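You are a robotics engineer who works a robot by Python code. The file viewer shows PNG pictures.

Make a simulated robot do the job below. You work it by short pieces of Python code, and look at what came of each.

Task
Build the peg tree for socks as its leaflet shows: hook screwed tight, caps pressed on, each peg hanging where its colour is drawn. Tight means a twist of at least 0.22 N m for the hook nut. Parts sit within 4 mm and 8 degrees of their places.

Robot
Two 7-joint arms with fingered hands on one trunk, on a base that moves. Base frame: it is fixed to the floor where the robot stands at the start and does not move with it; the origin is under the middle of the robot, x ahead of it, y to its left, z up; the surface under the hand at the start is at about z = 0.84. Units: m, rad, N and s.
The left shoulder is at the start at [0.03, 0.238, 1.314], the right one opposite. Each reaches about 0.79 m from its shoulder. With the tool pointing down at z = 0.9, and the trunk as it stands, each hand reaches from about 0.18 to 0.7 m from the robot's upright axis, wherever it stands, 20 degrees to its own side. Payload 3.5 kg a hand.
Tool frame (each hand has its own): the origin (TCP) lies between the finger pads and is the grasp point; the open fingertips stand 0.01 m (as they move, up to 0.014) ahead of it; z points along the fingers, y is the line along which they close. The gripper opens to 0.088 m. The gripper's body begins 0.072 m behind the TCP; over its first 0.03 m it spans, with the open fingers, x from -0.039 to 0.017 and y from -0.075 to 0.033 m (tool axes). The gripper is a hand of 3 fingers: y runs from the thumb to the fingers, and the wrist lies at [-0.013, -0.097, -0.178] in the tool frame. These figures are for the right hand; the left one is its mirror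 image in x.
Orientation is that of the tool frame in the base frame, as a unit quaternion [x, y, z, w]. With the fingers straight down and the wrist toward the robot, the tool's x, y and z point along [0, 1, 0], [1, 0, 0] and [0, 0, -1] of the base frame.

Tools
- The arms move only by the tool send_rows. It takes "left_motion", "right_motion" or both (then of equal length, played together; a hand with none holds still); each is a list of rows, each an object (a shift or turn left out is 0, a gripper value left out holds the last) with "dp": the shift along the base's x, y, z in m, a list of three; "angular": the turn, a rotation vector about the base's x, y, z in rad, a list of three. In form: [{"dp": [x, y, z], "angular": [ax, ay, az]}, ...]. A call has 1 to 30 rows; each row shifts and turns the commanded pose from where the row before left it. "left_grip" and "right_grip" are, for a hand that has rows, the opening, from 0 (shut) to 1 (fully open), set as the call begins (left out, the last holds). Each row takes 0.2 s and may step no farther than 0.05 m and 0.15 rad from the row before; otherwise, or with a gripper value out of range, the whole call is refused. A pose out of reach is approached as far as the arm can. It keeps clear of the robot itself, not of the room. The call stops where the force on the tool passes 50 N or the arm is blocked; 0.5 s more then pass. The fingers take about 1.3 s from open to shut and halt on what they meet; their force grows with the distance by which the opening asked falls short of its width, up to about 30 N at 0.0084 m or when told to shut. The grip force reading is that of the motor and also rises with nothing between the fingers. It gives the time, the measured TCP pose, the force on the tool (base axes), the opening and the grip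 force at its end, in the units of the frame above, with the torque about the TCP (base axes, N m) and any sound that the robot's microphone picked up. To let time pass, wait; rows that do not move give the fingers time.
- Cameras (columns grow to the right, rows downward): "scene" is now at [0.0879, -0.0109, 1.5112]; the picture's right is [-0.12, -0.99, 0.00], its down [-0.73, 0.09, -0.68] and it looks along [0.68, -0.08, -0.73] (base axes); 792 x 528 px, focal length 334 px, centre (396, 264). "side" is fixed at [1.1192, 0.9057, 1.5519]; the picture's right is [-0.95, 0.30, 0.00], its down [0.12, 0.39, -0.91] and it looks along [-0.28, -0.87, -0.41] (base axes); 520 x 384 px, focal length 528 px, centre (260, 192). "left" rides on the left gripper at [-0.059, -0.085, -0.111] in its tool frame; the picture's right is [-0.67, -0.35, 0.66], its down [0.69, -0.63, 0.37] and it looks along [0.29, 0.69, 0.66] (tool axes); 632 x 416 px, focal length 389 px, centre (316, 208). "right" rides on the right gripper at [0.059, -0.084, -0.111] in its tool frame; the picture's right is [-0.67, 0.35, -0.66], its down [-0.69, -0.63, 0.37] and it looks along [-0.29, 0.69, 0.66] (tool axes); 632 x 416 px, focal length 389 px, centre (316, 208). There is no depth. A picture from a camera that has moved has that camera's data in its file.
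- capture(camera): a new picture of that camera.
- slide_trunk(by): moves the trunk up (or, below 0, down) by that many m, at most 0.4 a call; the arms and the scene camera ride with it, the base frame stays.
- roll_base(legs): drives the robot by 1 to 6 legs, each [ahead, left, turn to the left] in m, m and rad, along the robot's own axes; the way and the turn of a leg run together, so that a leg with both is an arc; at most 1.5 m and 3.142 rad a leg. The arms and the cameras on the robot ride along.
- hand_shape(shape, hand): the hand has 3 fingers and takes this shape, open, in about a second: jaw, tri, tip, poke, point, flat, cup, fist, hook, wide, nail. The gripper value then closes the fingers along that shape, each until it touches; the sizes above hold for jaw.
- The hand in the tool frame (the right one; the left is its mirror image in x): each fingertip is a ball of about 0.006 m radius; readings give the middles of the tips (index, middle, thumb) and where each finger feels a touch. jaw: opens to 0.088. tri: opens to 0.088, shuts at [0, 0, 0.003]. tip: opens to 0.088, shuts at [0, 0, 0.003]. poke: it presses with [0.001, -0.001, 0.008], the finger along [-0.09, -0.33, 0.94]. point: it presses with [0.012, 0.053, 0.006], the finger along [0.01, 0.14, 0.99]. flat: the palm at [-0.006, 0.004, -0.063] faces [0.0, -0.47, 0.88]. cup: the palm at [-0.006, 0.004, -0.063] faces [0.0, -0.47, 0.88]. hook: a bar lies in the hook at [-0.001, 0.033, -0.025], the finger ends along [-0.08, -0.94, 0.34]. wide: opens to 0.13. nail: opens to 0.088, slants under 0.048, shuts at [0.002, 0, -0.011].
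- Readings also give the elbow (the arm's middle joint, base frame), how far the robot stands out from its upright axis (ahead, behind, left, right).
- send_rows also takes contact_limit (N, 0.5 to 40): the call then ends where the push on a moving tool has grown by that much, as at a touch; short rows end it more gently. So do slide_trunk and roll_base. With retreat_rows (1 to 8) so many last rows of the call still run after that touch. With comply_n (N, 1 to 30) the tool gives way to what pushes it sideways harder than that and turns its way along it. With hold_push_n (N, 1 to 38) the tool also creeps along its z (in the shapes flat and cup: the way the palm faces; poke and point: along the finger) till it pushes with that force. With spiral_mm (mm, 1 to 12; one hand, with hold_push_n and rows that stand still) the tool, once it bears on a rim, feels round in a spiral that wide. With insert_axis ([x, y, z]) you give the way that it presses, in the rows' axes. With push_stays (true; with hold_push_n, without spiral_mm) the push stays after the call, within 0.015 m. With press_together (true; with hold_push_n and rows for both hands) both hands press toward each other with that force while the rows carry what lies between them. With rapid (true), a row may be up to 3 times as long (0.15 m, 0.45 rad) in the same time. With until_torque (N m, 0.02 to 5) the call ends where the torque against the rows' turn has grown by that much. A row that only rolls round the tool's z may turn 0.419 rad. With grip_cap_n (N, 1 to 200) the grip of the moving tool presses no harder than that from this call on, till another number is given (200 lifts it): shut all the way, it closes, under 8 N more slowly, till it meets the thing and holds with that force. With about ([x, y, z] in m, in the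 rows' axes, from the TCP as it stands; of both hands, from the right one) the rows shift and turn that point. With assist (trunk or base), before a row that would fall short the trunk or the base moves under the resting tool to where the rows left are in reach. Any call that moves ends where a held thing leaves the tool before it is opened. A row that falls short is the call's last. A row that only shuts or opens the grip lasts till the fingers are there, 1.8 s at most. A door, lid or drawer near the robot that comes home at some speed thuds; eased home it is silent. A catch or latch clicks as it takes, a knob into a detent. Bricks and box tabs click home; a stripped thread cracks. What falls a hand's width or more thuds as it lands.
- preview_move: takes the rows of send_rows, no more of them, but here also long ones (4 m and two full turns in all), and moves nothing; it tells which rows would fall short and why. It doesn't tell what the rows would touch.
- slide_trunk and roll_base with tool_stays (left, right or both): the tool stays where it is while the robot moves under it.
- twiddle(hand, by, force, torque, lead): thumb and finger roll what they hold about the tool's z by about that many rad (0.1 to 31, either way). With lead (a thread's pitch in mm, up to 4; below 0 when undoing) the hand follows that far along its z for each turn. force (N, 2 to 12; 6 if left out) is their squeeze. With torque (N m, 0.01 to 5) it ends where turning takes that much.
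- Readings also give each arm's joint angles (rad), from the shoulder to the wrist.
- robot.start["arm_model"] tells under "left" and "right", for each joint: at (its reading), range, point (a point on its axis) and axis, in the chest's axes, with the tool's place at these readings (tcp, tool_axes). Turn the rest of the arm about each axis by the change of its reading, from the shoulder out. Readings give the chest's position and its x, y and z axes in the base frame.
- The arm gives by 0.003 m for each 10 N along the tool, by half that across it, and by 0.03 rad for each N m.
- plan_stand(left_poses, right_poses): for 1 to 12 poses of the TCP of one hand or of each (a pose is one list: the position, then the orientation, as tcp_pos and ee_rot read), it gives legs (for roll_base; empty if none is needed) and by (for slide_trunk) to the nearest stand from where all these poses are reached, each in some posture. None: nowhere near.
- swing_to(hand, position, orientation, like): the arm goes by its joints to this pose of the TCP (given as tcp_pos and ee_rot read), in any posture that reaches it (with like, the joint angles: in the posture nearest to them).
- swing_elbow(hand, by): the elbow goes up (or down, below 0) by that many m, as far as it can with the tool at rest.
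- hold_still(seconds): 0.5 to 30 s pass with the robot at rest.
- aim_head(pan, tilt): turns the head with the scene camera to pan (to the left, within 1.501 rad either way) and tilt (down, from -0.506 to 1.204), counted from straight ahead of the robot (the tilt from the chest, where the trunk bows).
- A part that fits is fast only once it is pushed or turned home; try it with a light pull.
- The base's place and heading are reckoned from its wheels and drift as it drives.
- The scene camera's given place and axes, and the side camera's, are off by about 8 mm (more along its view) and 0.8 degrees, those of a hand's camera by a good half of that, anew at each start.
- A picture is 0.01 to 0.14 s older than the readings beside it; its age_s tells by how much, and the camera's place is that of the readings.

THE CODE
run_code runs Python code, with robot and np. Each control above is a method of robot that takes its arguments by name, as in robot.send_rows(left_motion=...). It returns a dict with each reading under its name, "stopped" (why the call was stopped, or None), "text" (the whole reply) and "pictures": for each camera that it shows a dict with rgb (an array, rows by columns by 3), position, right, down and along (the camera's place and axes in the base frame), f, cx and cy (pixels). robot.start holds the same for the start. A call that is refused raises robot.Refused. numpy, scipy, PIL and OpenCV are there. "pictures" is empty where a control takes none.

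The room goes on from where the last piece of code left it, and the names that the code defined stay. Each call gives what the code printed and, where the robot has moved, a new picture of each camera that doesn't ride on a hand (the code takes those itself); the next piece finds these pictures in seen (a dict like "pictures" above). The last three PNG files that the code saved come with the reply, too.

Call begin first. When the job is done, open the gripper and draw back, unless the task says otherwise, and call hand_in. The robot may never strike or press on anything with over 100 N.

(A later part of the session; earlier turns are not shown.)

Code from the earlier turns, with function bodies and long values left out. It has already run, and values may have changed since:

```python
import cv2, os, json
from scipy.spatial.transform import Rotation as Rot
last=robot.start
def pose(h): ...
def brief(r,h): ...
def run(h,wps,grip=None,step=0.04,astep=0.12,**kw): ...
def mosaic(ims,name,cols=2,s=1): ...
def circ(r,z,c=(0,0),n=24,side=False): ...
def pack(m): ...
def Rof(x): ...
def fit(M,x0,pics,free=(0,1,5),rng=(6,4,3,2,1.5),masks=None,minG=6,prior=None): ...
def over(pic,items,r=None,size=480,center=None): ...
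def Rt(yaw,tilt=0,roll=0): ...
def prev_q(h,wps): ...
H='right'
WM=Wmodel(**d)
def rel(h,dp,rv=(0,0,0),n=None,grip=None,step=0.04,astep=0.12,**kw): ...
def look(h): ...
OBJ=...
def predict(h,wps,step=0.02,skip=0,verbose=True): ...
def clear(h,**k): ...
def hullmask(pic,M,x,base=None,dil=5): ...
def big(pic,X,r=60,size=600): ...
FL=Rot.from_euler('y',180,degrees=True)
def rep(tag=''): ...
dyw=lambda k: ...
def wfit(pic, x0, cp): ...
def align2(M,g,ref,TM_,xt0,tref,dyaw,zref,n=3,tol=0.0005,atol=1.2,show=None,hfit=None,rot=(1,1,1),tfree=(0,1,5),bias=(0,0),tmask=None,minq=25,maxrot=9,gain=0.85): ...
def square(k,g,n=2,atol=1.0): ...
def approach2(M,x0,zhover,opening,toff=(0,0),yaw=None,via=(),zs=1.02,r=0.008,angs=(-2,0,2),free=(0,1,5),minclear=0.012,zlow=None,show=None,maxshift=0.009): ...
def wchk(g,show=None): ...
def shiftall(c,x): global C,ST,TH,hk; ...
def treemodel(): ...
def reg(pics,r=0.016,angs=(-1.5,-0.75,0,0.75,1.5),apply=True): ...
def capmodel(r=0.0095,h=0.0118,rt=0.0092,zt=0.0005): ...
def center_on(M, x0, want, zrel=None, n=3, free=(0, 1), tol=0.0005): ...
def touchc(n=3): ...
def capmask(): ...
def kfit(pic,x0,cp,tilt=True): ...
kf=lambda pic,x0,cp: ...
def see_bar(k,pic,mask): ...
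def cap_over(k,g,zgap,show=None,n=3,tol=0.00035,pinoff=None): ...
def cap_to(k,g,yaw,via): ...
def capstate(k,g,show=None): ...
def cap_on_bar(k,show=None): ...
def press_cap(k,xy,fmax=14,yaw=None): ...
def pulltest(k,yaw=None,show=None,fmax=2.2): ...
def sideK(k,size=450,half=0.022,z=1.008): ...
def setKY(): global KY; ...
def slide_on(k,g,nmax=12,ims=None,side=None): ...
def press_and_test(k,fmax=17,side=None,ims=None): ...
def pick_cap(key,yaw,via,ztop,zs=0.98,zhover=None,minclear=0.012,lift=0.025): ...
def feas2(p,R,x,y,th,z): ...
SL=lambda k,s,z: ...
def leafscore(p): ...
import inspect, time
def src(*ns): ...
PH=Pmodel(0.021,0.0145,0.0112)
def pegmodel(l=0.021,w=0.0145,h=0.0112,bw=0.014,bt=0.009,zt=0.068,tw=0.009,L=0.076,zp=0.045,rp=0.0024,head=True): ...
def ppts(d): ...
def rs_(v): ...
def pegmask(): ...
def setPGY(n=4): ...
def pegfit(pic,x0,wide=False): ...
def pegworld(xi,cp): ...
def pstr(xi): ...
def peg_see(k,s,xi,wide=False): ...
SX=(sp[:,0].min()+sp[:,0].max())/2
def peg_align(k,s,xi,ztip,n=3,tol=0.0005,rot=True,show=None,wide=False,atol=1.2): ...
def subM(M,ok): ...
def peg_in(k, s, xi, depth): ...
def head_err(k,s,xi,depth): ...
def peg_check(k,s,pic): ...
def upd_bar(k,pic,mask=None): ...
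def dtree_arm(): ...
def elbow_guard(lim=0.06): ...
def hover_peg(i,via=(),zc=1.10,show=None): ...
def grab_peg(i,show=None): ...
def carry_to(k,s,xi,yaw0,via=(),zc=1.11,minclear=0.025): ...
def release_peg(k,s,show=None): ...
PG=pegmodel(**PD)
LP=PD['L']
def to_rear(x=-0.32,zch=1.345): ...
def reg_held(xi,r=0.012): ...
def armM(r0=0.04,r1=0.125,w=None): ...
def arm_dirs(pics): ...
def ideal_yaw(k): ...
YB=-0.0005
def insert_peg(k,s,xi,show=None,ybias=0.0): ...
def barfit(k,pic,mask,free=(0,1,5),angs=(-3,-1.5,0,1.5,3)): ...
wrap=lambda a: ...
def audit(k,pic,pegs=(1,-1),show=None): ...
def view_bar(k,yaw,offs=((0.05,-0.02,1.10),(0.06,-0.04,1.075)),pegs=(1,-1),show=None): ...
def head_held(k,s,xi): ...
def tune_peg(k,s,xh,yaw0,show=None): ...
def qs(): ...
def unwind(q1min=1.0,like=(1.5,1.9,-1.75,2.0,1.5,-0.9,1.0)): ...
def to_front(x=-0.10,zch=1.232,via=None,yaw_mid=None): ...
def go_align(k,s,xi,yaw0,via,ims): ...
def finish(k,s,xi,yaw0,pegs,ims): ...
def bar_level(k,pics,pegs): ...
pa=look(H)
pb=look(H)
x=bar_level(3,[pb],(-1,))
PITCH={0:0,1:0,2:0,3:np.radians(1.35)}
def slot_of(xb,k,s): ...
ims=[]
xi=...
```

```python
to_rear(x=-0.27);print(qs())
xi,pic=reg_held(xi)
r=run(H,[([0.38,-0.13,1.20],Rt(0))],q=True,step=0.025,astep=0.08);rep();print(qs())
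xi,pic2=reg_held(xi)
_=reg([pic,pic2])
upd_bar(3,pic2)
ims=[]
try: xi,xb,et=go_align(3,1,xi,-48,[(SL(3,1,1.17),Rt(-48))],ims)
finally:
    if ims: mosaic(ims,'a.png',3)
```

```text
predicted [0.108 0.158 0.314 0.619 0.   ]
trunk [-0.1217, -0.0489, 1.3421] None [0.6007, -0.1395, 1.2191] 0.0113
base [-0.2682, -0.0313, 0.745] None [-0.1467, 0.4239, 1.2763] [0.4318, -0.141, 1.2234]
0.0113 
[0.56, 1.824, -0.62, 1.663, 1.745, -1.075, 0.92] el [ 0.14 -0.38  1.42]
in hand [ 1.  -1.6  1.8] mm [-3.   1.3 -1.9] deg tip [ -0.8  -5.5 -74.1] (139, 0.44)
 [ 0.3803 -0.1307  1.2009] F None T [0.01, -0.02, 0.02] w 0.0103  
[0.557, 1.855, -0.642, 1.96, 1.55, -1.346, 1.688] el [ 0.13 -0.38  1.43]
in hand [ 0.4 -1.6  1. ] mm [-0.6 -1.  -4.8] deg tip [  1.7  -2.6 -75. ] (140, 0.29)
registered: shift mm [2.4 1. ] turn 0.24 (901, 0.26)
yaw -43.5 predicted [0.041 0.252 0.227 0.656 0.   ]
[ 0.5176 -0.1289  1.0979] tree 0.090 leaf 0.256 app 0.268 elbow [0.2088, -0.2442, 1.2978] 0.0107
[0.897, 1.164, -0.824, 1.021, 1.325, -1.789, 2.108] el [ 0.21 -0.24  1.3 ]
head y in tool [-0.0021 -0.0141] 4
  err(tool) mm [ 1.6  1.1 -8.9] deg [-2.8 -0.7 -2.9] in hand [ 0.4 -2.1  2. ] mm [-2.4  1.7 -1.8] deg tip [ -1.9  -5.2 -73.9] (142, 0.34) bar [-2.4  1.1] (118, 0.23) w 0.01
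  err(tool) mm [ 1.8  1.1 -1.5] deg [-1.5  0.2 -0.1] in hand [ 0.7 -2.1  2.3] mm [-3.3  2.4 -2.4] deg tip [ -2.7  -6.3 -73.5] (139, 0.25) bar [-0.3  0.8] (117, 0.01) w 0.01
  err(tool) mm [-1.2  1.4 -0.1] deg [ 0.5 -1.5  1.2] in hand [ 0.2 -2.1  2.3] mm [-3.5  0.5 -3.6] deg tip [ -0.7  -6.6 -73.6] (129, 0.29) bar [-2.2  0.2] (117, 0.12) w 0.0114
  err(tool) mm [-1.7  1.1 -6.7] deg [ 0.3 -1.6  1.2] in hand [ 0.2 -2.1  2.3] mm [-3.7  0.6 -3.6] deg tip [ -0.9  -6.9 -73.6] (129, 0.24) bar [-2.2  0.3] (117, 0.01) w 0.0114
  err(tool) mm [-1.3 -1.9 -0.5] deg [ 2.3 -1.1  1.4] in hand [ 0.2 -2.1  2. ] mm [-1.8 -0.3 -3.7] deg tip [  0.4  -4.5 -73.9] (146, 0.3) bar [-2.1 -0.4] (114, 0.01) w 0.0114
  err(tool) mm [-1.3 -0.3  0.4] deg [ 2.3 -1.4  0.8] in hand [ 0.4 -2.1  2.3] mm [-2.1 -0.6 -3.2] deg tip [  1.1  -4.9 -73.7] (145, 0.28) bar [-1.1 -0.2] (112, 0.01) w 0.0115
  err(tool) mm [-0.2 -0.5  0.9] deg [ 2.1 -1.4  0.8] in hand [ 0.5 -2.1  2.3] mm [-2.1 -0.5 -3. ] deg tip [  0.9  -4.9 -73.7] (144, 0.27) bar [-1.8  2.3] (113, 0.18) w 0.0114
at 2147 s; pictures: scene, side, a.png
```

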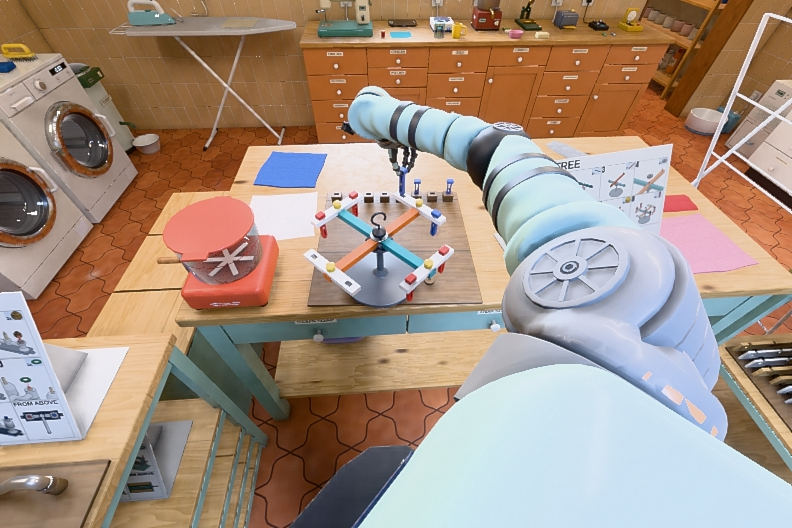

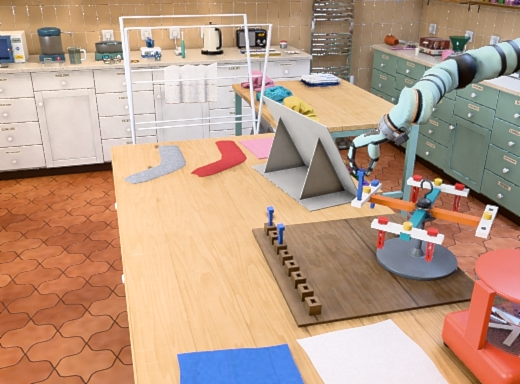

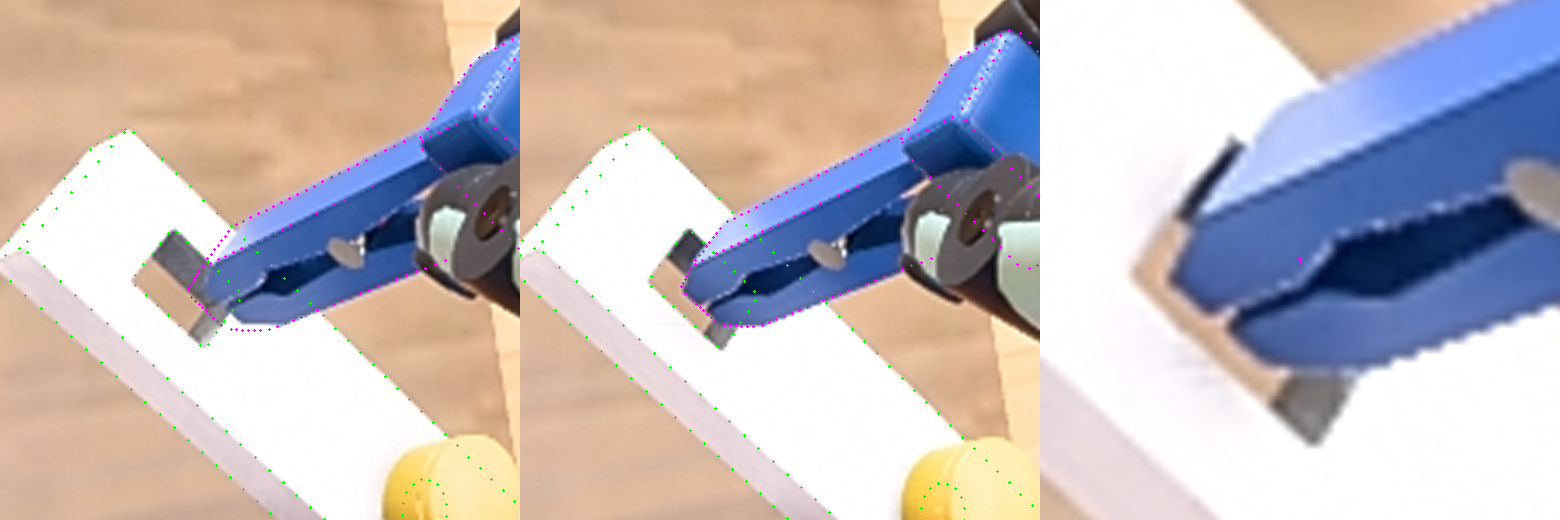

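```python
exec(inspect.getsource(peg_align).replace("wide and it==0","True")) if False else None
def peg_align(k,s,xi,ztip,n=3,tol=0.0005,rot=True,show=None,wide=True,atol=1.2):
    for it in range(n+1):
        pic,cp,xi,q,xw,xb,qb,m=peg_see(k,s,xi,True)
        sl=slot_of(xb,k,s);tip=xw[:3]+Rof(xw).apply([0,0,-LP]);d=(xb-OBJ['B%d'%k])[:2]
        e=sl+[0,0,ztip]-tip+(cp[1]*FL).apply([0,YB,0])*[1,1,0]
        dy=wrap(ideal_yaw(k)-np.radians(0.7)-xw[5]);rv=(Rot.from_euler('z',xw[5]+dy)*Rof(xw).inv()).as_rotvec()
        et=(cp[1]*FL).inv().apply(e)
        print('  err(tool) mm',(et*1000).round(1),'deg',np.degrees(rv).round(1),pstr(xi),q,'bar',(d*1000).round(1),qb,'w',last['right_grip_width'])
        if q[0]<80 or q[1]>0.5 or qb[0]<45 or qb[1]>0.5 or np.linalg.norm(d)>0.006 or np.degrees(np.linalg.norm(rv))>10 or np.linalg.norm(e[:2])>0.012 or abs(e[2])>0.04:
            mosaic([pic,over(pic,[(PG,xw),(WM,xb)],size=632,r=90,center=sl)],'err.png',2);raise RuntimeError('fit')
        if not rot or np.degrees(np.abs(rv)).max()<atol: rv=rv*0
        if (abs(et[1])<tol and abs(et[0])<1.4*tol and abs(e[2])<0.0016 and not rv.any()) or it==n: break
        dp=tip+e*[0.85,0.85,0.85]+Rot.from_rotvec(rv*0.85).apply(cp[0]-tip)-cp[0]
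        r=rel(H,dp,rv*0.85,q=True,step=0.005,astep=0.03,contact_limit=2.5)
        if r['stopped']: brief(r,H)
    if show is not None: show.append(over(pic,[(PG,xw),(WM,xb)],size=520,r=75,center=sl+[0,0,0.02]))
    return xi,xb,et
def settle(k,s,xi,ims):
    for j in range(4):
        xi,xb,et=peg_align(k,s,xi,0.004,n=3,rot=False,tol=0.0007)
        xi,xb,et=peg_align(k,s,xi,0.004,n=0,rot=False,show=ims if j==3 else None)
        if abs(et[0])<0.0013 and abs(et[1])<0.0008 and abs(et[2])<0.002: return xi
    raise RuntimeError('unsteady')
ims=[]
try:
    xi=settle(3,1,xi,ims)
    o=finish(3,1,xi,-48,(1,-1),ims)
finally:
    if ims: mosaic(ims,'a.png',2)
```

```text
err(tool) mm [2.9 0.4 1.4] deg [-0.3  0.  -0.9] in hand [ 0.8 -2.1  2.2] mm [-3.   2.2 -1.5] deg tip [ -2.3  -5.9 -73.7] (144, 0.27) bar [-1.8  2.3] (103, 0.04) w 0.0111
  err(tool) mm [ 1.1  0.6 -0.9] deg [-0.2  0.  -0.9] in hand [ 0.8 -2.1  2.2] mm [-3.   2.3 -1.5] deg tip [ -2.4  -6.  -73.6] (144, 0.28) bar [-1.1  1.1] (113, 0.02) w 0.0111
  err(tool) mm [-3.5  0.1 -0.5] deg [ 2.4 -2.6  2.5] in hand [-0.6 -2.1  2.3] mm [-2.9 -1.5 -4.7] deg tip [  1.   -6.  -73.5] (148, 0.29) bar [-1.5 -1.1] (117, 0.05) w 0.0115
  err(tool) mm [-0.1 -0.3  0.9] deg [ 2.5 -2.8  1.3] in hand [-0.4 -2.1  2.4] mm [-2.9 -1.7 -3.5] deg tip [  1.5  -6.1 -73.5] (146, 0.28) bar [-2.1  0.4] (112, 0.01) w 0.0117
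  err(tool) mm [-0.1 -0.5  1. ] deg [ 2.1 -2.5  0.6] in hand [-0.  -2.1  2.4] mm [-3.  -1.2 -2.7] deg tip [  1.3  -6.1 -73.4] (144, 0.31) bar [-2.1  0.4] (112, 0.05) w 0.0117
  depth 0.6 in hand [ 0.  -2.1  2.5] mm [-3.2 -1.  -2.8] deg tip [  1.2  -6.4 -73.4] (131, 0.36) [0.2, 0.1, 0.6]  
  depth 9.1 in hand [ 0.1 -2.1  3. ] mm [-5.9  1.2 -2.6] deg tip [ -1.9  -9.8 -72.6] (110, 0.22) [-0.2, -0.8, -0.2]  
  depth 8.6 head err(tool) [  0.6  -1.5 -56.4] in hand [ 0.2 -2.1  3. ] mm [-5.7  1.2 -2.4] deg tip [ -1.7  -9.6 -72.6] (110, 0.22) bar [0.1 0.4] 0.1 (94, 0.03) [0.1, -0.2, -0.4] 
     off square -0.5 deg peg turn -0.7
  depth 22.8 head err(tool) [  0.2   0.1 -40.7] in hand [ 0.6 -2.1  2.9] mm [-4.7  2.1 -2.3] deg tip [ -2.4  -8.2 -72.8] (87, 0.24) bar [-0.9  0.7] -0.9 (85, 0.02) [1.1, -0.2, 0.4] 
     off square -1.5 deg peg turn -0.6
  depth 38.1 head err(tool) [ -0.9  -1.  -25.1] in hand [ 0.6 -2.1  2.9] mm [-4.7  2.1 -2.5] deg tip [ -2.4  -8.2 -72.8] (65, 0.29) bar [-1.2 -0. ] 0.5 (77, 0.07) [0.0, 0.8, 0.4] 
     off square -0.2 deg peg turn -0.8
  depth 53.2 head err(tool) [ 0.7 -0.4 -9.1] in hand [ 0.7 -2.1  2.8] mm [-4.7  2.1 -1.5] deg tip [ -2.3  -8.2 -72.9] (55, 0.26) bar [-2.3  0.7] 0.5 (59, 0.19) [-1.1, -0.5, -0.7] 
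     off square -0.1 deg peg turn 0.2
  depth 56.9 head err(tool) [ 1.2  1.3 -5.9] in hand [ 0.7 -2.1  2.8] mm [-4.7  2.1 -1.5] deg tip [ -2.3  -8.2 -72.9] (54, 0.23) bar [-1.2 -0.1] 0.5 (50, 0.19) [0.2, 0.2, 0.0] 
     off square -0.2 deg peg turn 0.1
  depth 61.7 head err(tool) [-0.8 -0.4 -1.5] in hand [ 0.7 -2.1  2.9] mm [-4.7  2.1 -2.1] deg tip [ -2.3  -8.2 -72.8] (54, 0.24) bar [-2.4  1. ] 1.4 (49, 0.21) [0.2, 0.1, 0.2] 
     off square 0.7 deg peg turn -0.4
open 0.0258 None 
peg head off (bar axes) mm [ 0.7 -0.   0. ] turn 0.5 (50, 0.36) bar [-2.4  0.5] 1.4 (100, 0.22)
bar 3 off square 0.7 deg [-1.9 -1.3] (140, 0.18)
   peg 1 off mm [0.2 0.4 0. ] turn 1.3 (68, 0.27) tilt [-0.4 -0.2] (54, 0.25)
   peg -1 off mm [-0.1 -0.3 -0. ] turn -1.2 (69, 0.24) tilt [-0.6  0.2] (55, 0.16)
[0.607, 1.522, -0.789, 1.705, 1.587, -1.96, 2.618] el [ 0.17 -0.35  1.34]
at 2170 s; pictures: scene, side, a.png
```

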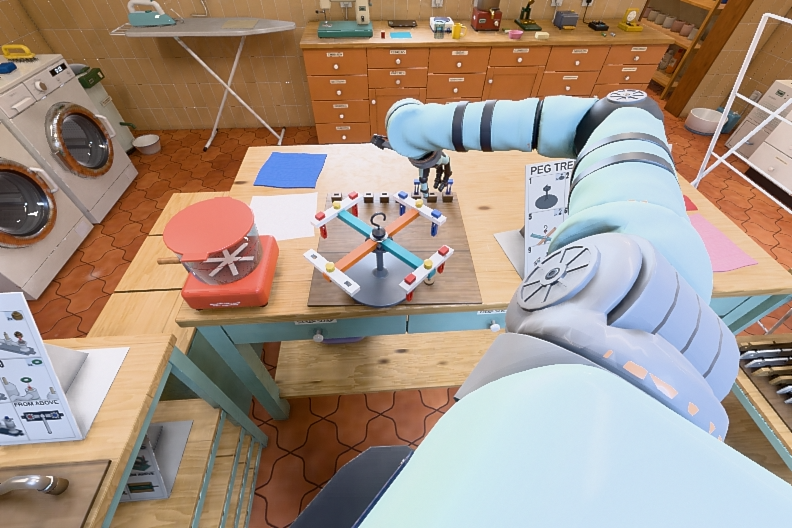

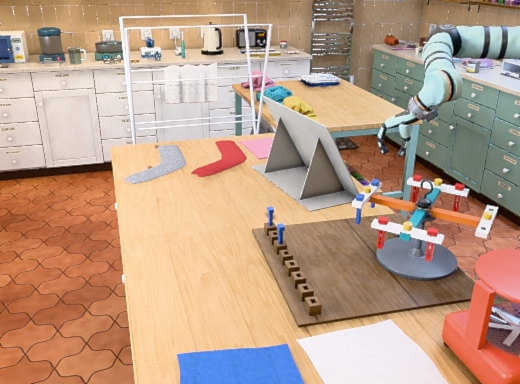

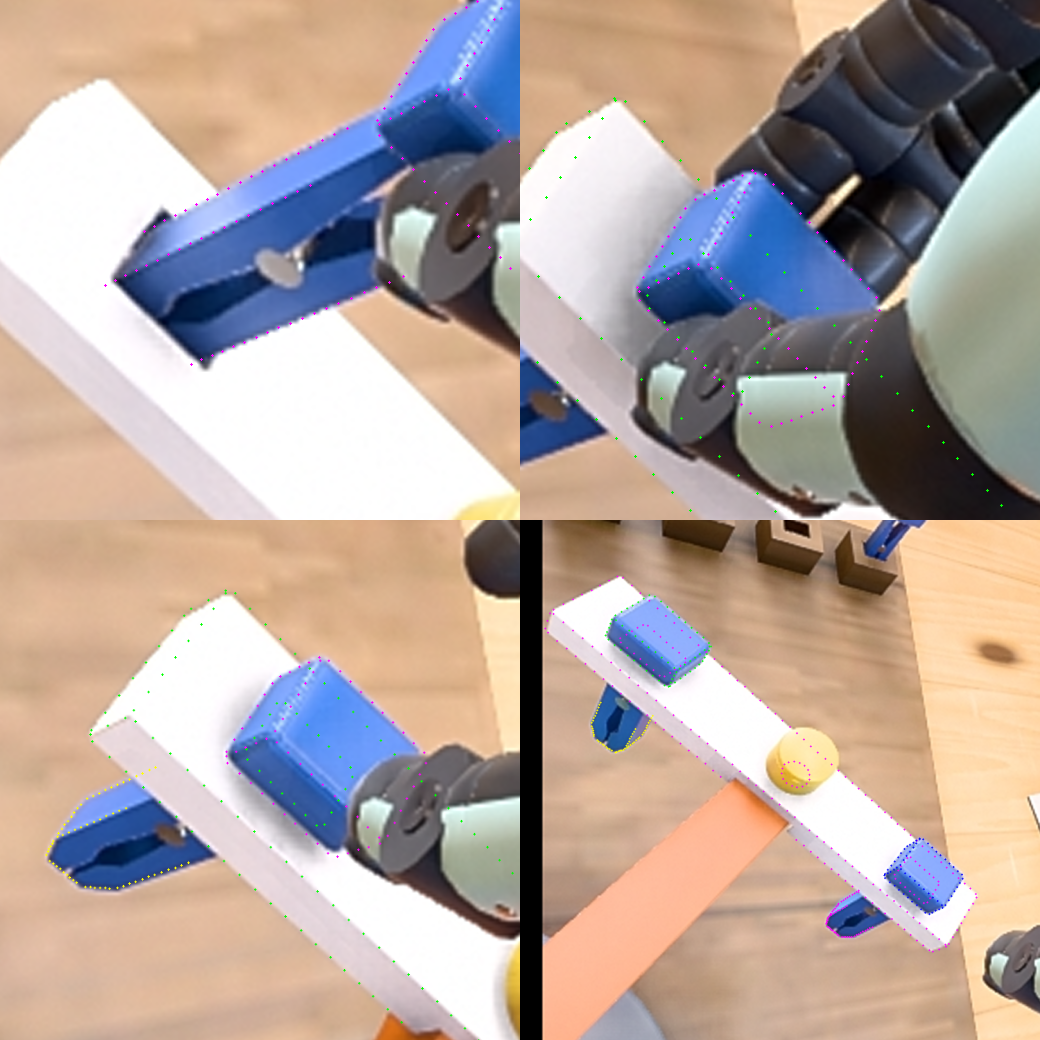

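```python
PITCH[3]=0;x=bar_level(3,[look(H)],(1,-1))
to_front(yaw_mid=-15)
ims=[]
try:
    hover_peg(5,show=ims);print(qs())
    xi=grab_peg(5,show=ims)
finally:
    if ims: mosaic(ims,'a.png',3)
```

```text
bar 3 z 1.0027 roll, pitch [-0.3  0.3] square 0.1 (144, 0.02)
predicted [0.148 0.217 0.324 0.383 0.   ]
[0.485, 1.813, -0.534, 1.665, 1.74, -1.1, 0.941] el [ 0.14 -0.38  1.42]
unwind [ 0.485  1.813 -0.534  1.665  1.74  -1.1    0.941] [ 1.55  1.85 -1.71  1.69  1.72 -0.97  0.93] clear 0.186
[1.321, 1.864, -1.457, 1.691, 1.737, -0.991, 0.922] el [ 0.13 -0.38  1.44]
base [-0.0974, -0.0352, 0.749] None [0.0245, 0.4256, 1.2759] [0.6026, -0.1391, 1.2199]
trunk [-0.1089, -0.0386, 1.2308] None [0.5976, -0.1392, 1.1104] [0.949, 1.941, -1.04, 1.744, 1.768, -0.979, 0.918] el [ 0.3  -0.37  1.33]
predicted [0.049 0.133 0.351 0.625 0.   ] [0.092 0.153 0.351 0.625 0.   ]
seen [ 0.6936 -0.1924  0.9248] 87.7 (48, 0.2) shift mm [-4.2  3.2] tree 0.065 leaf 0.138 app 0.356 elbow [0.354, -0.3215, 1.2322]
colour [ 91 139 228]
[0.775, 1.52, -1.096, 1.169, 1.45, -0.819, 1.119] el [ 0.35 -0.32  1.23]
   in tool [-5.  -0.9 15.2] (45, 0.2)
   in tool [-2.6 -2.6 15. ] (47, 0.12)
   in tool [-3.  -3.1 -0.4] (50, 0.21)
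   in tool [-2.2 -3.1  0.1] (50, 0.2)
right pos [ 0.697  -0.1925  0.9234] rpy [-0.3  0.4 -2.4] F [-0.6, -0.1, -0.3] T [0.02, 0.01, -0.03] w 0.0131 gf 5.7 stop None
[[0.0059, 0.0058, 0.0032], [-0.0091, 0.0054, 0.0033], [-0.0002, -0.0101, 0.0011]] tree 0.047 leaf 0.133 app 0.349 elbow [0.361, -0.314, 1.2152]
head y in tool [-0.0023 -0.0149] 4
in hand [ 1.7 -2.3  1.2] mm [-2.   1.3 -4.8] deg tip [ -0.3  -4.8 -74.7] (141, 0.28) 0.0097
at 2199 s; pictures: scene, side, a.png
```

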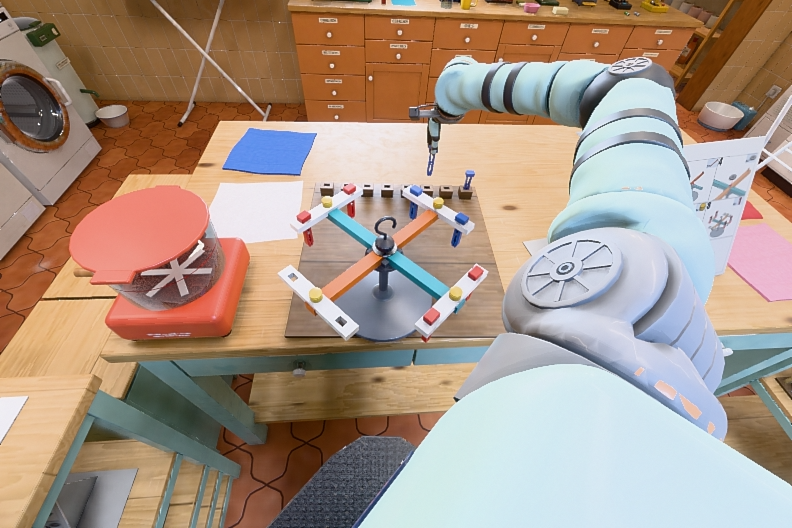

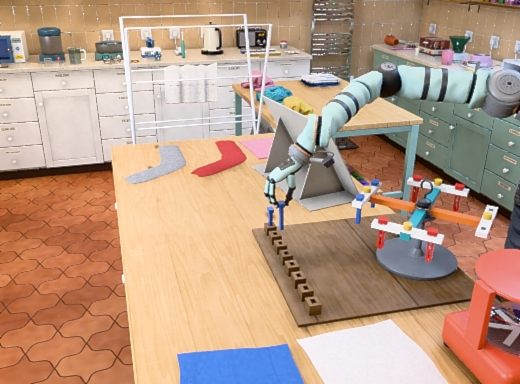

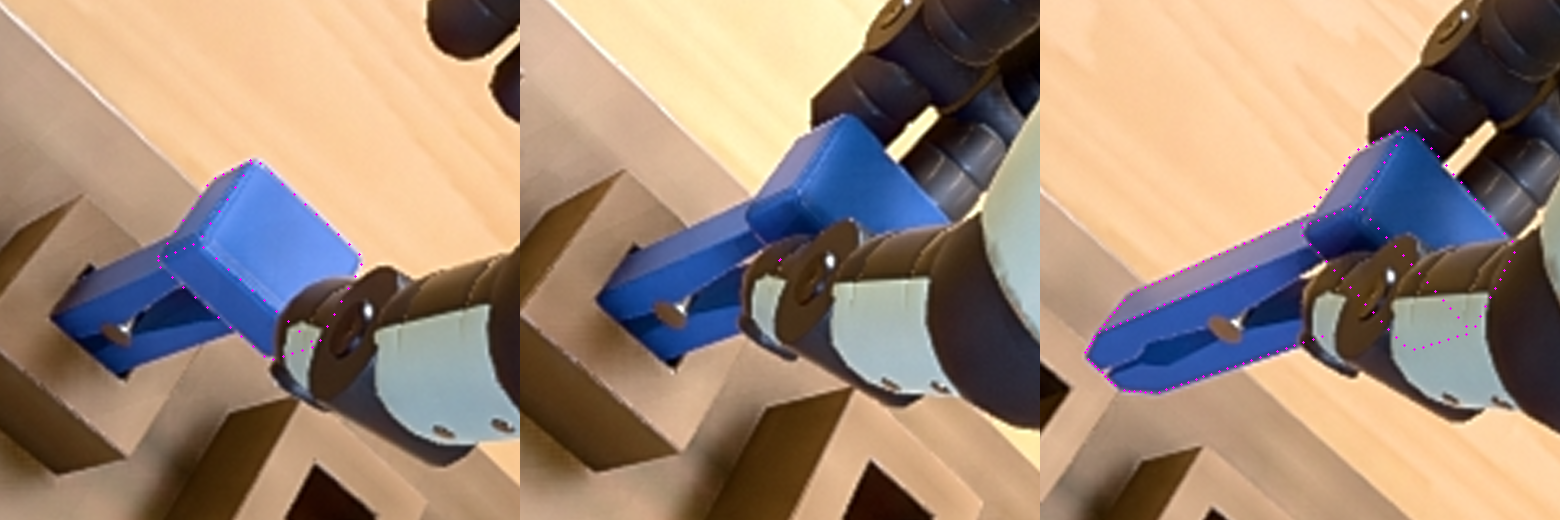

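```python
to_rear(x=-0.25);print(qs())
xi,pic=reg_held(xi)
r=run(H,[([0.36,-0.10,1.20],Rt(45))],q=True,step=0.025,astep=0.08);rep();print(qs())
xi,pic2=reg_held(xi)
ims=reg([pic,pic2]);mosaic(ims,'a.png',2,s=1.2)
for s in (1,-1):
    print(SL(1,s,1.0))
    wps=[([0.31,0.0,1.18],Rt(90)),(SL(1,s,1.15),Rt(137)),(SL(1,s,1.10),Rt(137)),(SL(1,s,1.012),Rt(137))]
    predict(H,wps,skip=3);print(prev_q(H,wps)[:150])
```

```text
predicted [0.105 0.161 0.352 0.624 0.   ]
trunk [-0.1215, -0.0509, 1.3505] None [0.6018, -0.1366, 1.2271] 0.0097
base [-0.2535, -0.0288, 0.751] None [-0.136, 0.4308, 1.2824] [0.4444, -0.1316, 1.2294]
0.0097 
[0.641, 1.82, -0.71, 1.663, 1.737, -1.068, 0.93] el [ 0.15 -0.37  1.43]
in hand [ 1.9 -2.3  1.6] mm [-2.2  1.8 -5.5] deg tip [ -0.7  -5.  -74.3] (139, 0.31)
 [ 0.3581 -0.101   1.1983] F None T [-0.01, 0.0, 0.02] w 0.0097  
[0.529, 1.995, -0.773, 1.96, 1.857, -0.696, 0.496] el [ 0.12 -0.39  1.47]
in hand [ 2.1 -2.3  1.4] mm [-2.1  1.9 -3.3] deg tip [ -0.7  -5.  -74.5] (137, 0.27)
registered: shift mm [-2.7  3.9] turn 0.68 (912, 0.49)
[0.2361 0.0147 1.    ]
  to [0.31 0.   1.18] tree 0.165 (3) leaf 0.353 app 0.234 margin 0.57 err 0.0000 elbow [ 0.18 -0.35  1.38]
  to [0.236 0.015 1.15 ] tree 0.163 (3) leaf 0.334 app 0.234 margin 0.31 err 0.0000 elbow [ 0.2  -0.31  1.34]
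  to [0.236 0.015 1.1  ] tree 0.128 (3) leaf 0.320 app 0.231 margin 0.36 err 0.0000 elbow [ 0.2  -0.3   1.31]
  to [0.236 0.015 1.012] tree 0.041 (3) leaf 0.305 app 0.204 margin 0.45 err 0.0000 elbow [ 0.19 -0.29  1.26]
every row is in reach
right fingertips at the last pose, as now bent (base frame): [[0.226, 0.019, 1.009], [0.236, 0.029, 1.008], [0.247, 0.006, 1.009
[0.3166 0.0898 1.    ]
  to [0.31 0.   1.18] tree 0.165 (3) leaf 0.353 app 0.234 margin 0.57 err 0.0000 elbow [ 0.18 -0.35  1.38]
  to [0.317 0.09  1.15 ] tree 0.162 (3) leaf 0.333 app 0.166 margin 0.30 err 0.0000 elbow [ 0.23 -0.2   1.32]
  to [0.317 0.09  1.1  ] tree 0.128 (3) leaf 0.342 app 0.134 margin 0.34 err 0.0000 elbow [ 0.22 -0.2   1.29]
  to [0.317 0.09  1.012] tree 0.041 (3) leaf 0.340 app 0.110 margin 0.41 err 0.0000 elbow [ 0.21 -0.18  1.25]
every row is in reach
right fingertips at the last pose, as now bent (base frame): [[0.306, 0.094, 1.009], [0.316, 0.104, 1.008], [0.328, 0.081, 1.009
at 2209 s; pictures: scene, side, a.png
```

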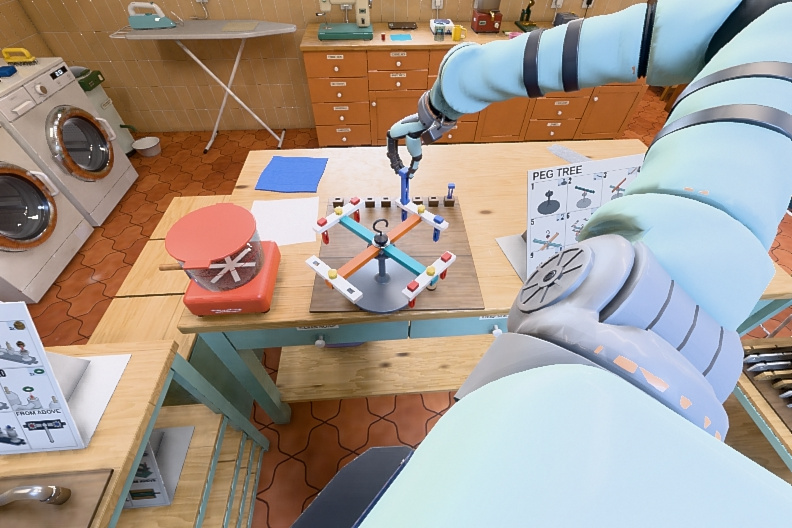

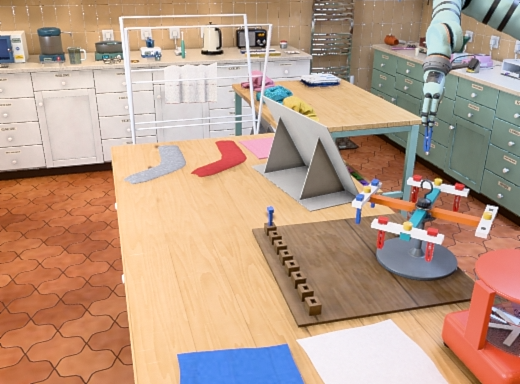

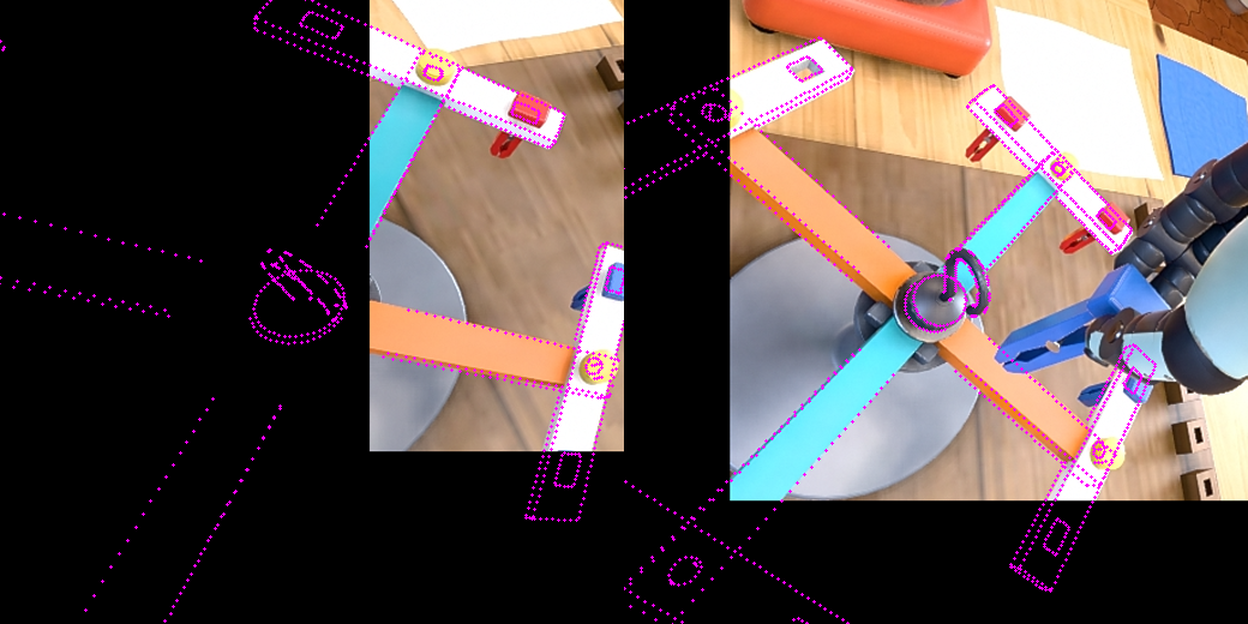

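```python
def to_bar1(xi):
    r=run(H,[([0.33,-0.03,1.19],Rt(90))],q=True,step=0.025,astep=0.08);xi,pa=reg_held(xi)
    r=run(H,[([0.32,0.02,1.17],Rt(132))],q=True,step=0.025,astep=0.08);xi,pb=reg_held(xi);print(qs(),clear(H))
    AD=arm_dirs([pa,pb]);upd_bar(1,pb);print(np.degrees(ideal_yaw(1)),np.degrees(OBJ['B1'][5]))
    return xi,AD
xi,AD=to_bar1(xi)
ims=[]
try: xi,xb,et=go_align(1,1,xi,132,[(SL(1,1,1.15),Rt(135))],ims)
finally:
    if ims: mosaic(ims,'a.png',3)
```

```text
in hand [ 2.1 -2.3  1. ] mm [-2.3  2.  -4.4] deg tip [ -0.8  -5.1 -74.9] (139, 0.28)
in hand [ 2.1 -2.3  1. ] mm [-2.3  1.8 -4.7] deg tip [ -0.5  -5.2 -74.9] (138, 0.39)
[0.88, 1.288, -0.742, 1.389, 2.635, -1.766, -0.771] el [ 0.22 -0.27  1.33] tree 0.127 leaf 0.335 app 0.222 elbow [0.2162, -0.2686, 1.3344]
T 43.07 [-0.  -0.8  0. ] (65, 0.01)
O 132.63 [-9. -0.  0.] (115, 0.46)
223.1009244952216 222.4346600305289
yaw 137.1 predicted [0.04  0.304 0.205 0.247 0.   ]
[0.2338 0.0125 1.099 ] tree 0.091 leaf 0.324 app 0.233 elbow [0.1944, -0.3053, 1.3099] 0.0097
[0.632, 1.326, -0.726, 1.749, 2.442, -1.47, -0.845] el [ 0.19 -0.31  1.31]
head y in tool [-0.0023 -0.0136] 4
  err(tool) mm [ 3.9  3.4 -9.8] deg [2.3 0.7 0.1] in hand [ 2.  -2.3  1.1] mm [-2.2  1.  -4.9] deg tip [  0.4  -5.  -74.8] (133, 0.29) bar [0.4 0. ] (101, 0.06) w 0.0098
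  err(tool) mm [ 1.2  0.7 -2.3] deg [ 0.6 -0.1  0.2] in hand [ 2.  -2.3  1. ] mm [-2.1  1.  -4.8] deg tip [  0.5  -5.  -74.9] (135, 0.29) bar [ 1.2 -0.4] (103, 0.08) w 0.0097
  err(tool) mm [ 0.  -0.   0.4] deg [ 0.6  0.  -1.5] in hand [ 2.3 -2.3  1.2] mm [-2.3  1.1 -3.4] deg tip [  0.7  -5.3 -74.7] (136, 0.27) bar [-0.2  0.1] (99, 0.04) w 0.0097
  err(tool) mm [-0.1 -0.1 -6.2] deg [ 0.5  0.  -1.4] in hand [ 2.3 -2.3  1.2] mm [-2.3  1.  -3.5] deg tip [  0.8  -5.2 -74.8] (137, 0.37) bar [-0.3  0.1] (100, 0.02) w 0.0097
  err(tool) mm [-0.4  0.9 -1.3] deg [ 0.8  0.1 -1.2] in hand [ 2.3 -2.3  1.2] mm [-2.4  1.1 -3.6] deg tip [  0.6  -5.3 -74.7] (138, 0.29) bar [ 1.1 -0.3] (94, 0.05) w 0.0097
  err(tool) mm [ 0.5 -0.5  1. ] deg [ 0.9  0.1 -1.1] in hand [ 2.3 -2.3  1.2] mm [-2.4  1.1 -3.8] deg tip [  0.6  -5.4 -74.7] (136, 0.27) bar [ 0.9 -1.1] (85, 0.06) w 0.0097
at 2224 s; pictures: scene, side, a.png
```

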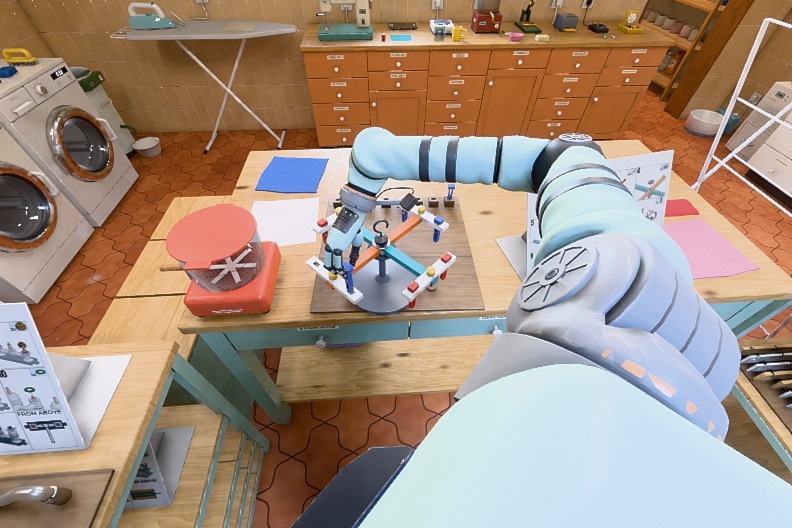

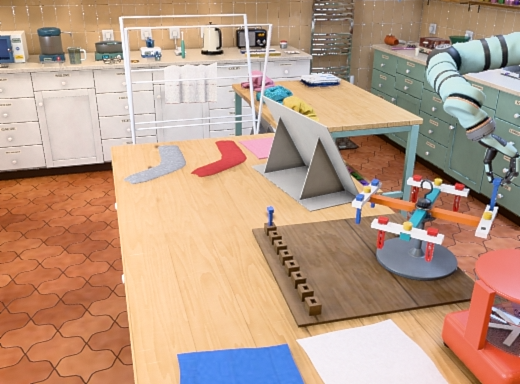

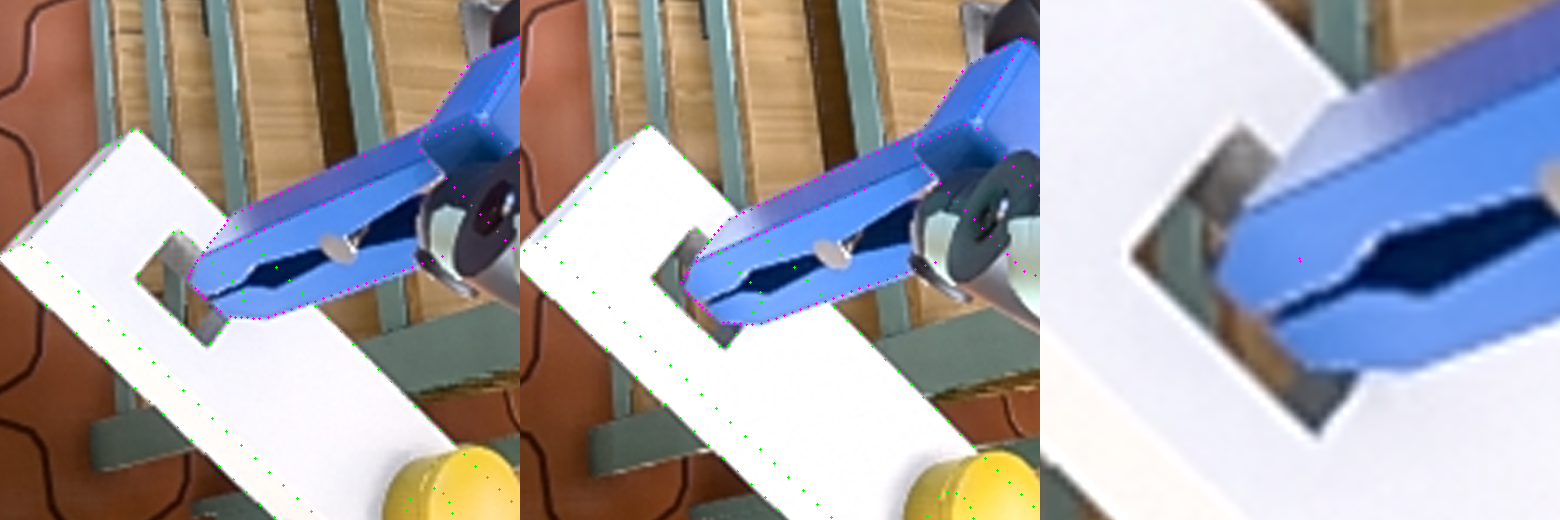

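```python
ims=[]
try:
    xi=settle(1,1,xi,ims)
    o=finish(1,1,xi,132,(1,),ims)
    x=bar_level(1,[look(H)],(1,))
finally:
    if ims: mosaic(ims,'a.png',2)
```

```text
err(tool) mm [ 0.4 -0.5  1.5] deg [ 0.8  0.1 -1.2] in hand [ 2.3 -2.3  1.2] mm [-2.4  1.1 -3.7] deg tip [  0.6  -5.3 -74.7] (133, 0.29) bar [ 0.9 -1.2] (92, 0.09) w 0.0097
  err(tool) mm [ 0.4 -0.5  1.5] deg [ 0.9  0.1 -1.3] in hand [ 2.3 -2.3  1.2] mm [-2.4  1.2 -3.5] deg tip [  0.6  -5.3 -74.7] (136, 0.27) bar [ 0.8 -1.2] (88, 0.05) w 0.0097
  depth 3.9 in hand [ 2.1 -2.3  1.2] mm [-2.5  1.2 -4.7] deg tip [  0.3  -5.5 -74.8] (120, 0.35) [-0.5, 0.3, -0.3]  
  depth 8.7 in hand [ 2.  -2.3  1.6] mm [-5.6  2.7 -4.7] deg tip [ -2.1  -9.4 -74. ] (105, 0.27) [-0.1, -0.7, 0.7]  
  depth 8.3 head err(tool) [ -0.3  -1.2 -55.8] in hand [ 2.  -2.3  1.6] mm [-5.7  2.6 -5.2] deg tip [ -2.2  -9.4 -73.9] (107, 0.32) bar [ 0.7 -0.3] -0.3 (77, 0.08) [0.2, 0.4, -0.5] 
     off square -0.9 deg peg turn -1.1
  depth 25.3 head err(tool) [  0.3  -0.9 -39.8] in hand [ 1.9 -2.3  1.6] mm [-5.7  2.4 -6.7] deg tip [ -2.1  -9.4 -74. ] (84, 0.31) bar [ 1.4 -1.7] -0.3 (59, 0.14) [-0.1, -0.3, -0.1] 
     off square -1.0 deg peg turn -2.6
  depth 40.2 head err(tool) [ -1.   -0.4 -25. ] in hand [ 2.3 -2.3  1.9] mm [-5.7  2.4 -5.1] deg tip [ -1.5  -9.5 -73.7] (59, 0.33) bar [ 0.7 -1.4] 0.5 (64, 0.22) [-0.2, 0.3, 0.0] 
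     off square -0.2 deg peg turn -1.0
  depth 55.2 head err(tool) [-0.4 -0.1 -9.8] in hand [ 2.1 -2.3  1.8] mm [-5.7  2.4 -6.6] deg tip [ -1.8  -9.4 -73.8] (50, 0.27) bar [ 0.3 -0.9] 1.3 (55, 0.19) [0.0, -0.1, 1.3] 
     off square 0.6 deg peg turn -2.5
  depth 57.6 head err(tool) [-0.4 -0.5 -4.3] in hand [ 2.2 -2.3  1.6] mm [-5.7  2.4 -4.6] deg tip [ -1.5  -9.5 -73.9] (51, 0.4) bar [ 0.7 -1.2] 1.3 (51, 0.22) [-0.5, 0.3, 0.1] 
     off square 0.6 deg peg turn -0.5
  depth 63.4 head err(tool) [-0.3 -0.6 -1.8] in hand [ 2.  -2.3  1.6] mm [-5.7  2.4 -6.5] deg tip [ -1.9  -9.4 -73.9] (40, 0.24) bar [ 1.4 -1.3] 1.3 (50, 0.06) [-0.4, 0.1, -0.4] 
     off square 0.7 deg peg turn -2.4
open 0.025 None 
peg head off (bar axes) mm [-0.3 -0.5  0. ] turn -0.3 (49, 0.28) bar [ 1.7 -0.8] 1.9 (76, 0.12)
bar 1 off square 1.3 deg [ 0.4 -1.2] (124, 0.23)
   peg 1 off mm [-0.2 -0.6  0. ] turn -0.7 (66, 0.23) tilt [0.7 1.7] (53, 0.25)
[0.915, 1.035, -0.785, 1.086, 2.494, -1.745, -0.913] el [ 0.22 -0.21  1.29]
bar 1 z 1.0032 roll, pitch [-0.9  1.8] square 0.3 (123, 0.24)
at 2245 s; pictures: scene, side, a.png
```

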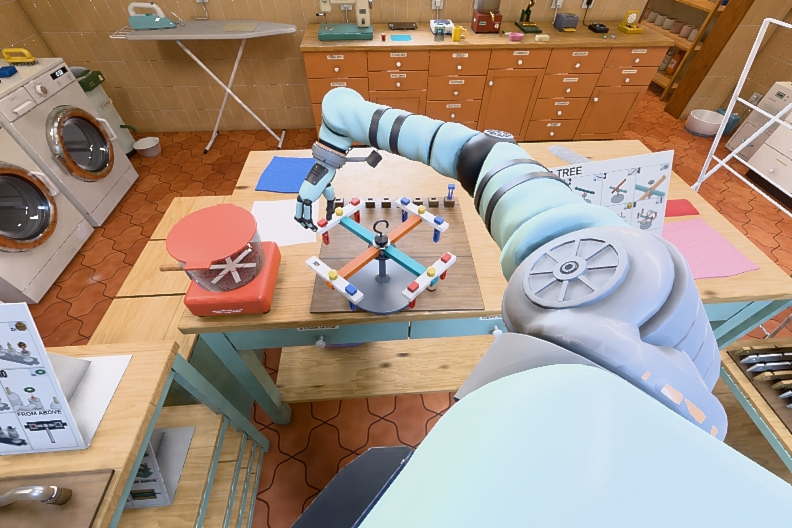

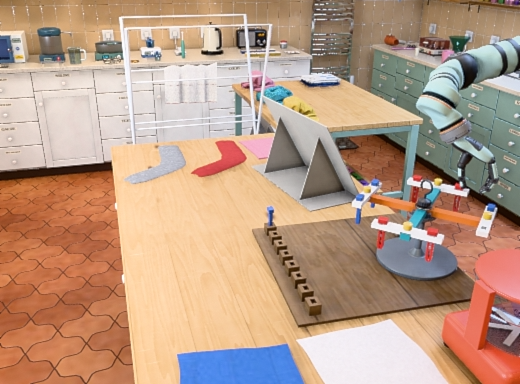

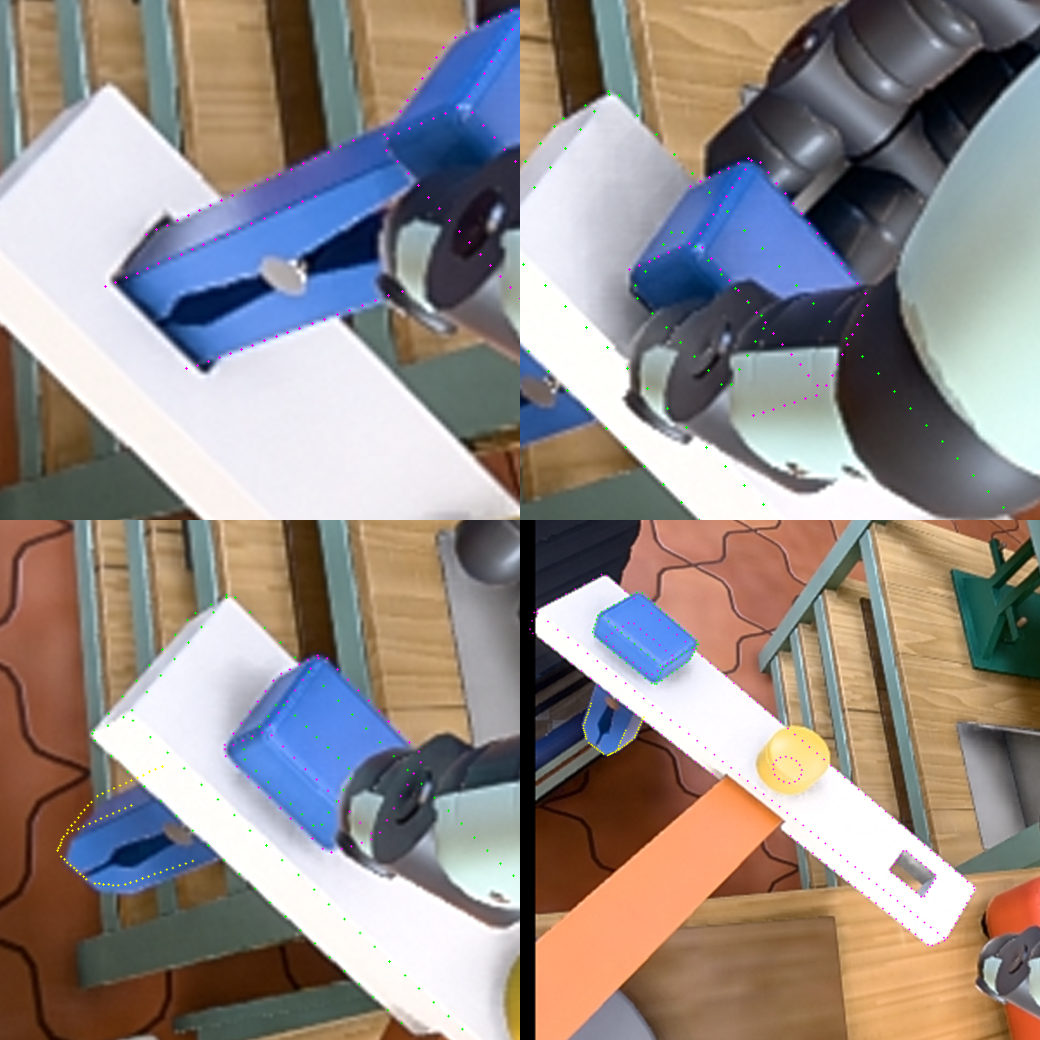

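```python
PITCH[1]=np.radians(1.7);OBJ['B1'][5]=x[5]
p0_=pose(H)[0]
to_front(via=[([p0_[0],p0_[1],1.16],Rt(132)),([0.35,-0.02,1.19],Rt(75))])
ims=[]
try:
    hover_peg(7,show=ims);print(qs())
    xi=grab_peg(7,show=ims)
finally:
    if ims: mosaic(ims,'a.png',3)
```

```text
predicted [0.132 0.302 0.15  0.276 0.   ]
[0.686, 1.845, -0.808, 1.662, 1.744, -1.012, 0.908] el [ 0.14 -0.37  1.44]
unwind [ 0.686  1.845 -0.808  1.662  1.744 -1.012  0.908] [ 1.53  1.86 -1.73  1.68  1.72 -0.93  0.9 ] clear 0.193
[1.314, 1.869, -1.487, 1.681, 1.731, -0.949, 0.895] el [ 0.15 -0.37  1.45]
base [-0.1058, -0.0303, 0.746] None [0.0216, 0.4298, 1.2825] [0.6022, -0.1453, 1.2191]
trunk [-0.1124, -0.0345, 1.232] None [0.5993, -0.1442, 1.1043] [0.915, 1.948, -1.042, 1.724, 1.784, -0.941, 0.88] el [ 0.29 -0.37  1.33]
predicted [0.096 0.079 0.357 0.559 0.   ] [0.114 0.111 0.357 0.559 0.   ]
seen [ 0.6887 -0.2928  0.9248] 87.4 (39, 0.16) shift mm [-3.2 -0.3] tree 0.108 leaf 0.090 app 0.448 elbow [0.3367, -0.3453, 1.2501]
colour [ 94 143 237]
[0.674, 1.644, -1.19, 1.079, 1.775, -0.585, 0.716] el [ 0.34 -0.35  1.25]
   in tool [-4.9 -2.3 13.3] (43, 0.16)
   in tool [-2.6 -3.5 13.6] (46, 0.13)
   in tool [-2.8 -2.2 14.8] (46, 0.17)
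   in tool [-2.1 -2.3 -0.2] (55, 0.24)
right pos [ 0.6905 -0.2945  0.9228] rpy [-0.1  0.2 -2.8] F [0.6, -0.8, 0.3] T [-0.04, -0.02, 0.0] w 0.0114 gf 4.5 stop None
[[0.0044, 0.007, 0.0032], [-0.0091, 0.0065, 0.0029], [-0.0001, -0.0088, 0.0036]] tree 0.095 leaf 0.077 app 0.448 elbow [0.3391, -0.3403, 1.2386]
head y in tool [-0.001  -0.0134] 4
in hand [ 1.2 -1.   1.4] mm [-1.2 -0.2 -0.4] deg tip [  1.4  -2.6 -74.6] (141, 0.27) 0.0076
at 2274 s; pictures: scene, side, a.png
```

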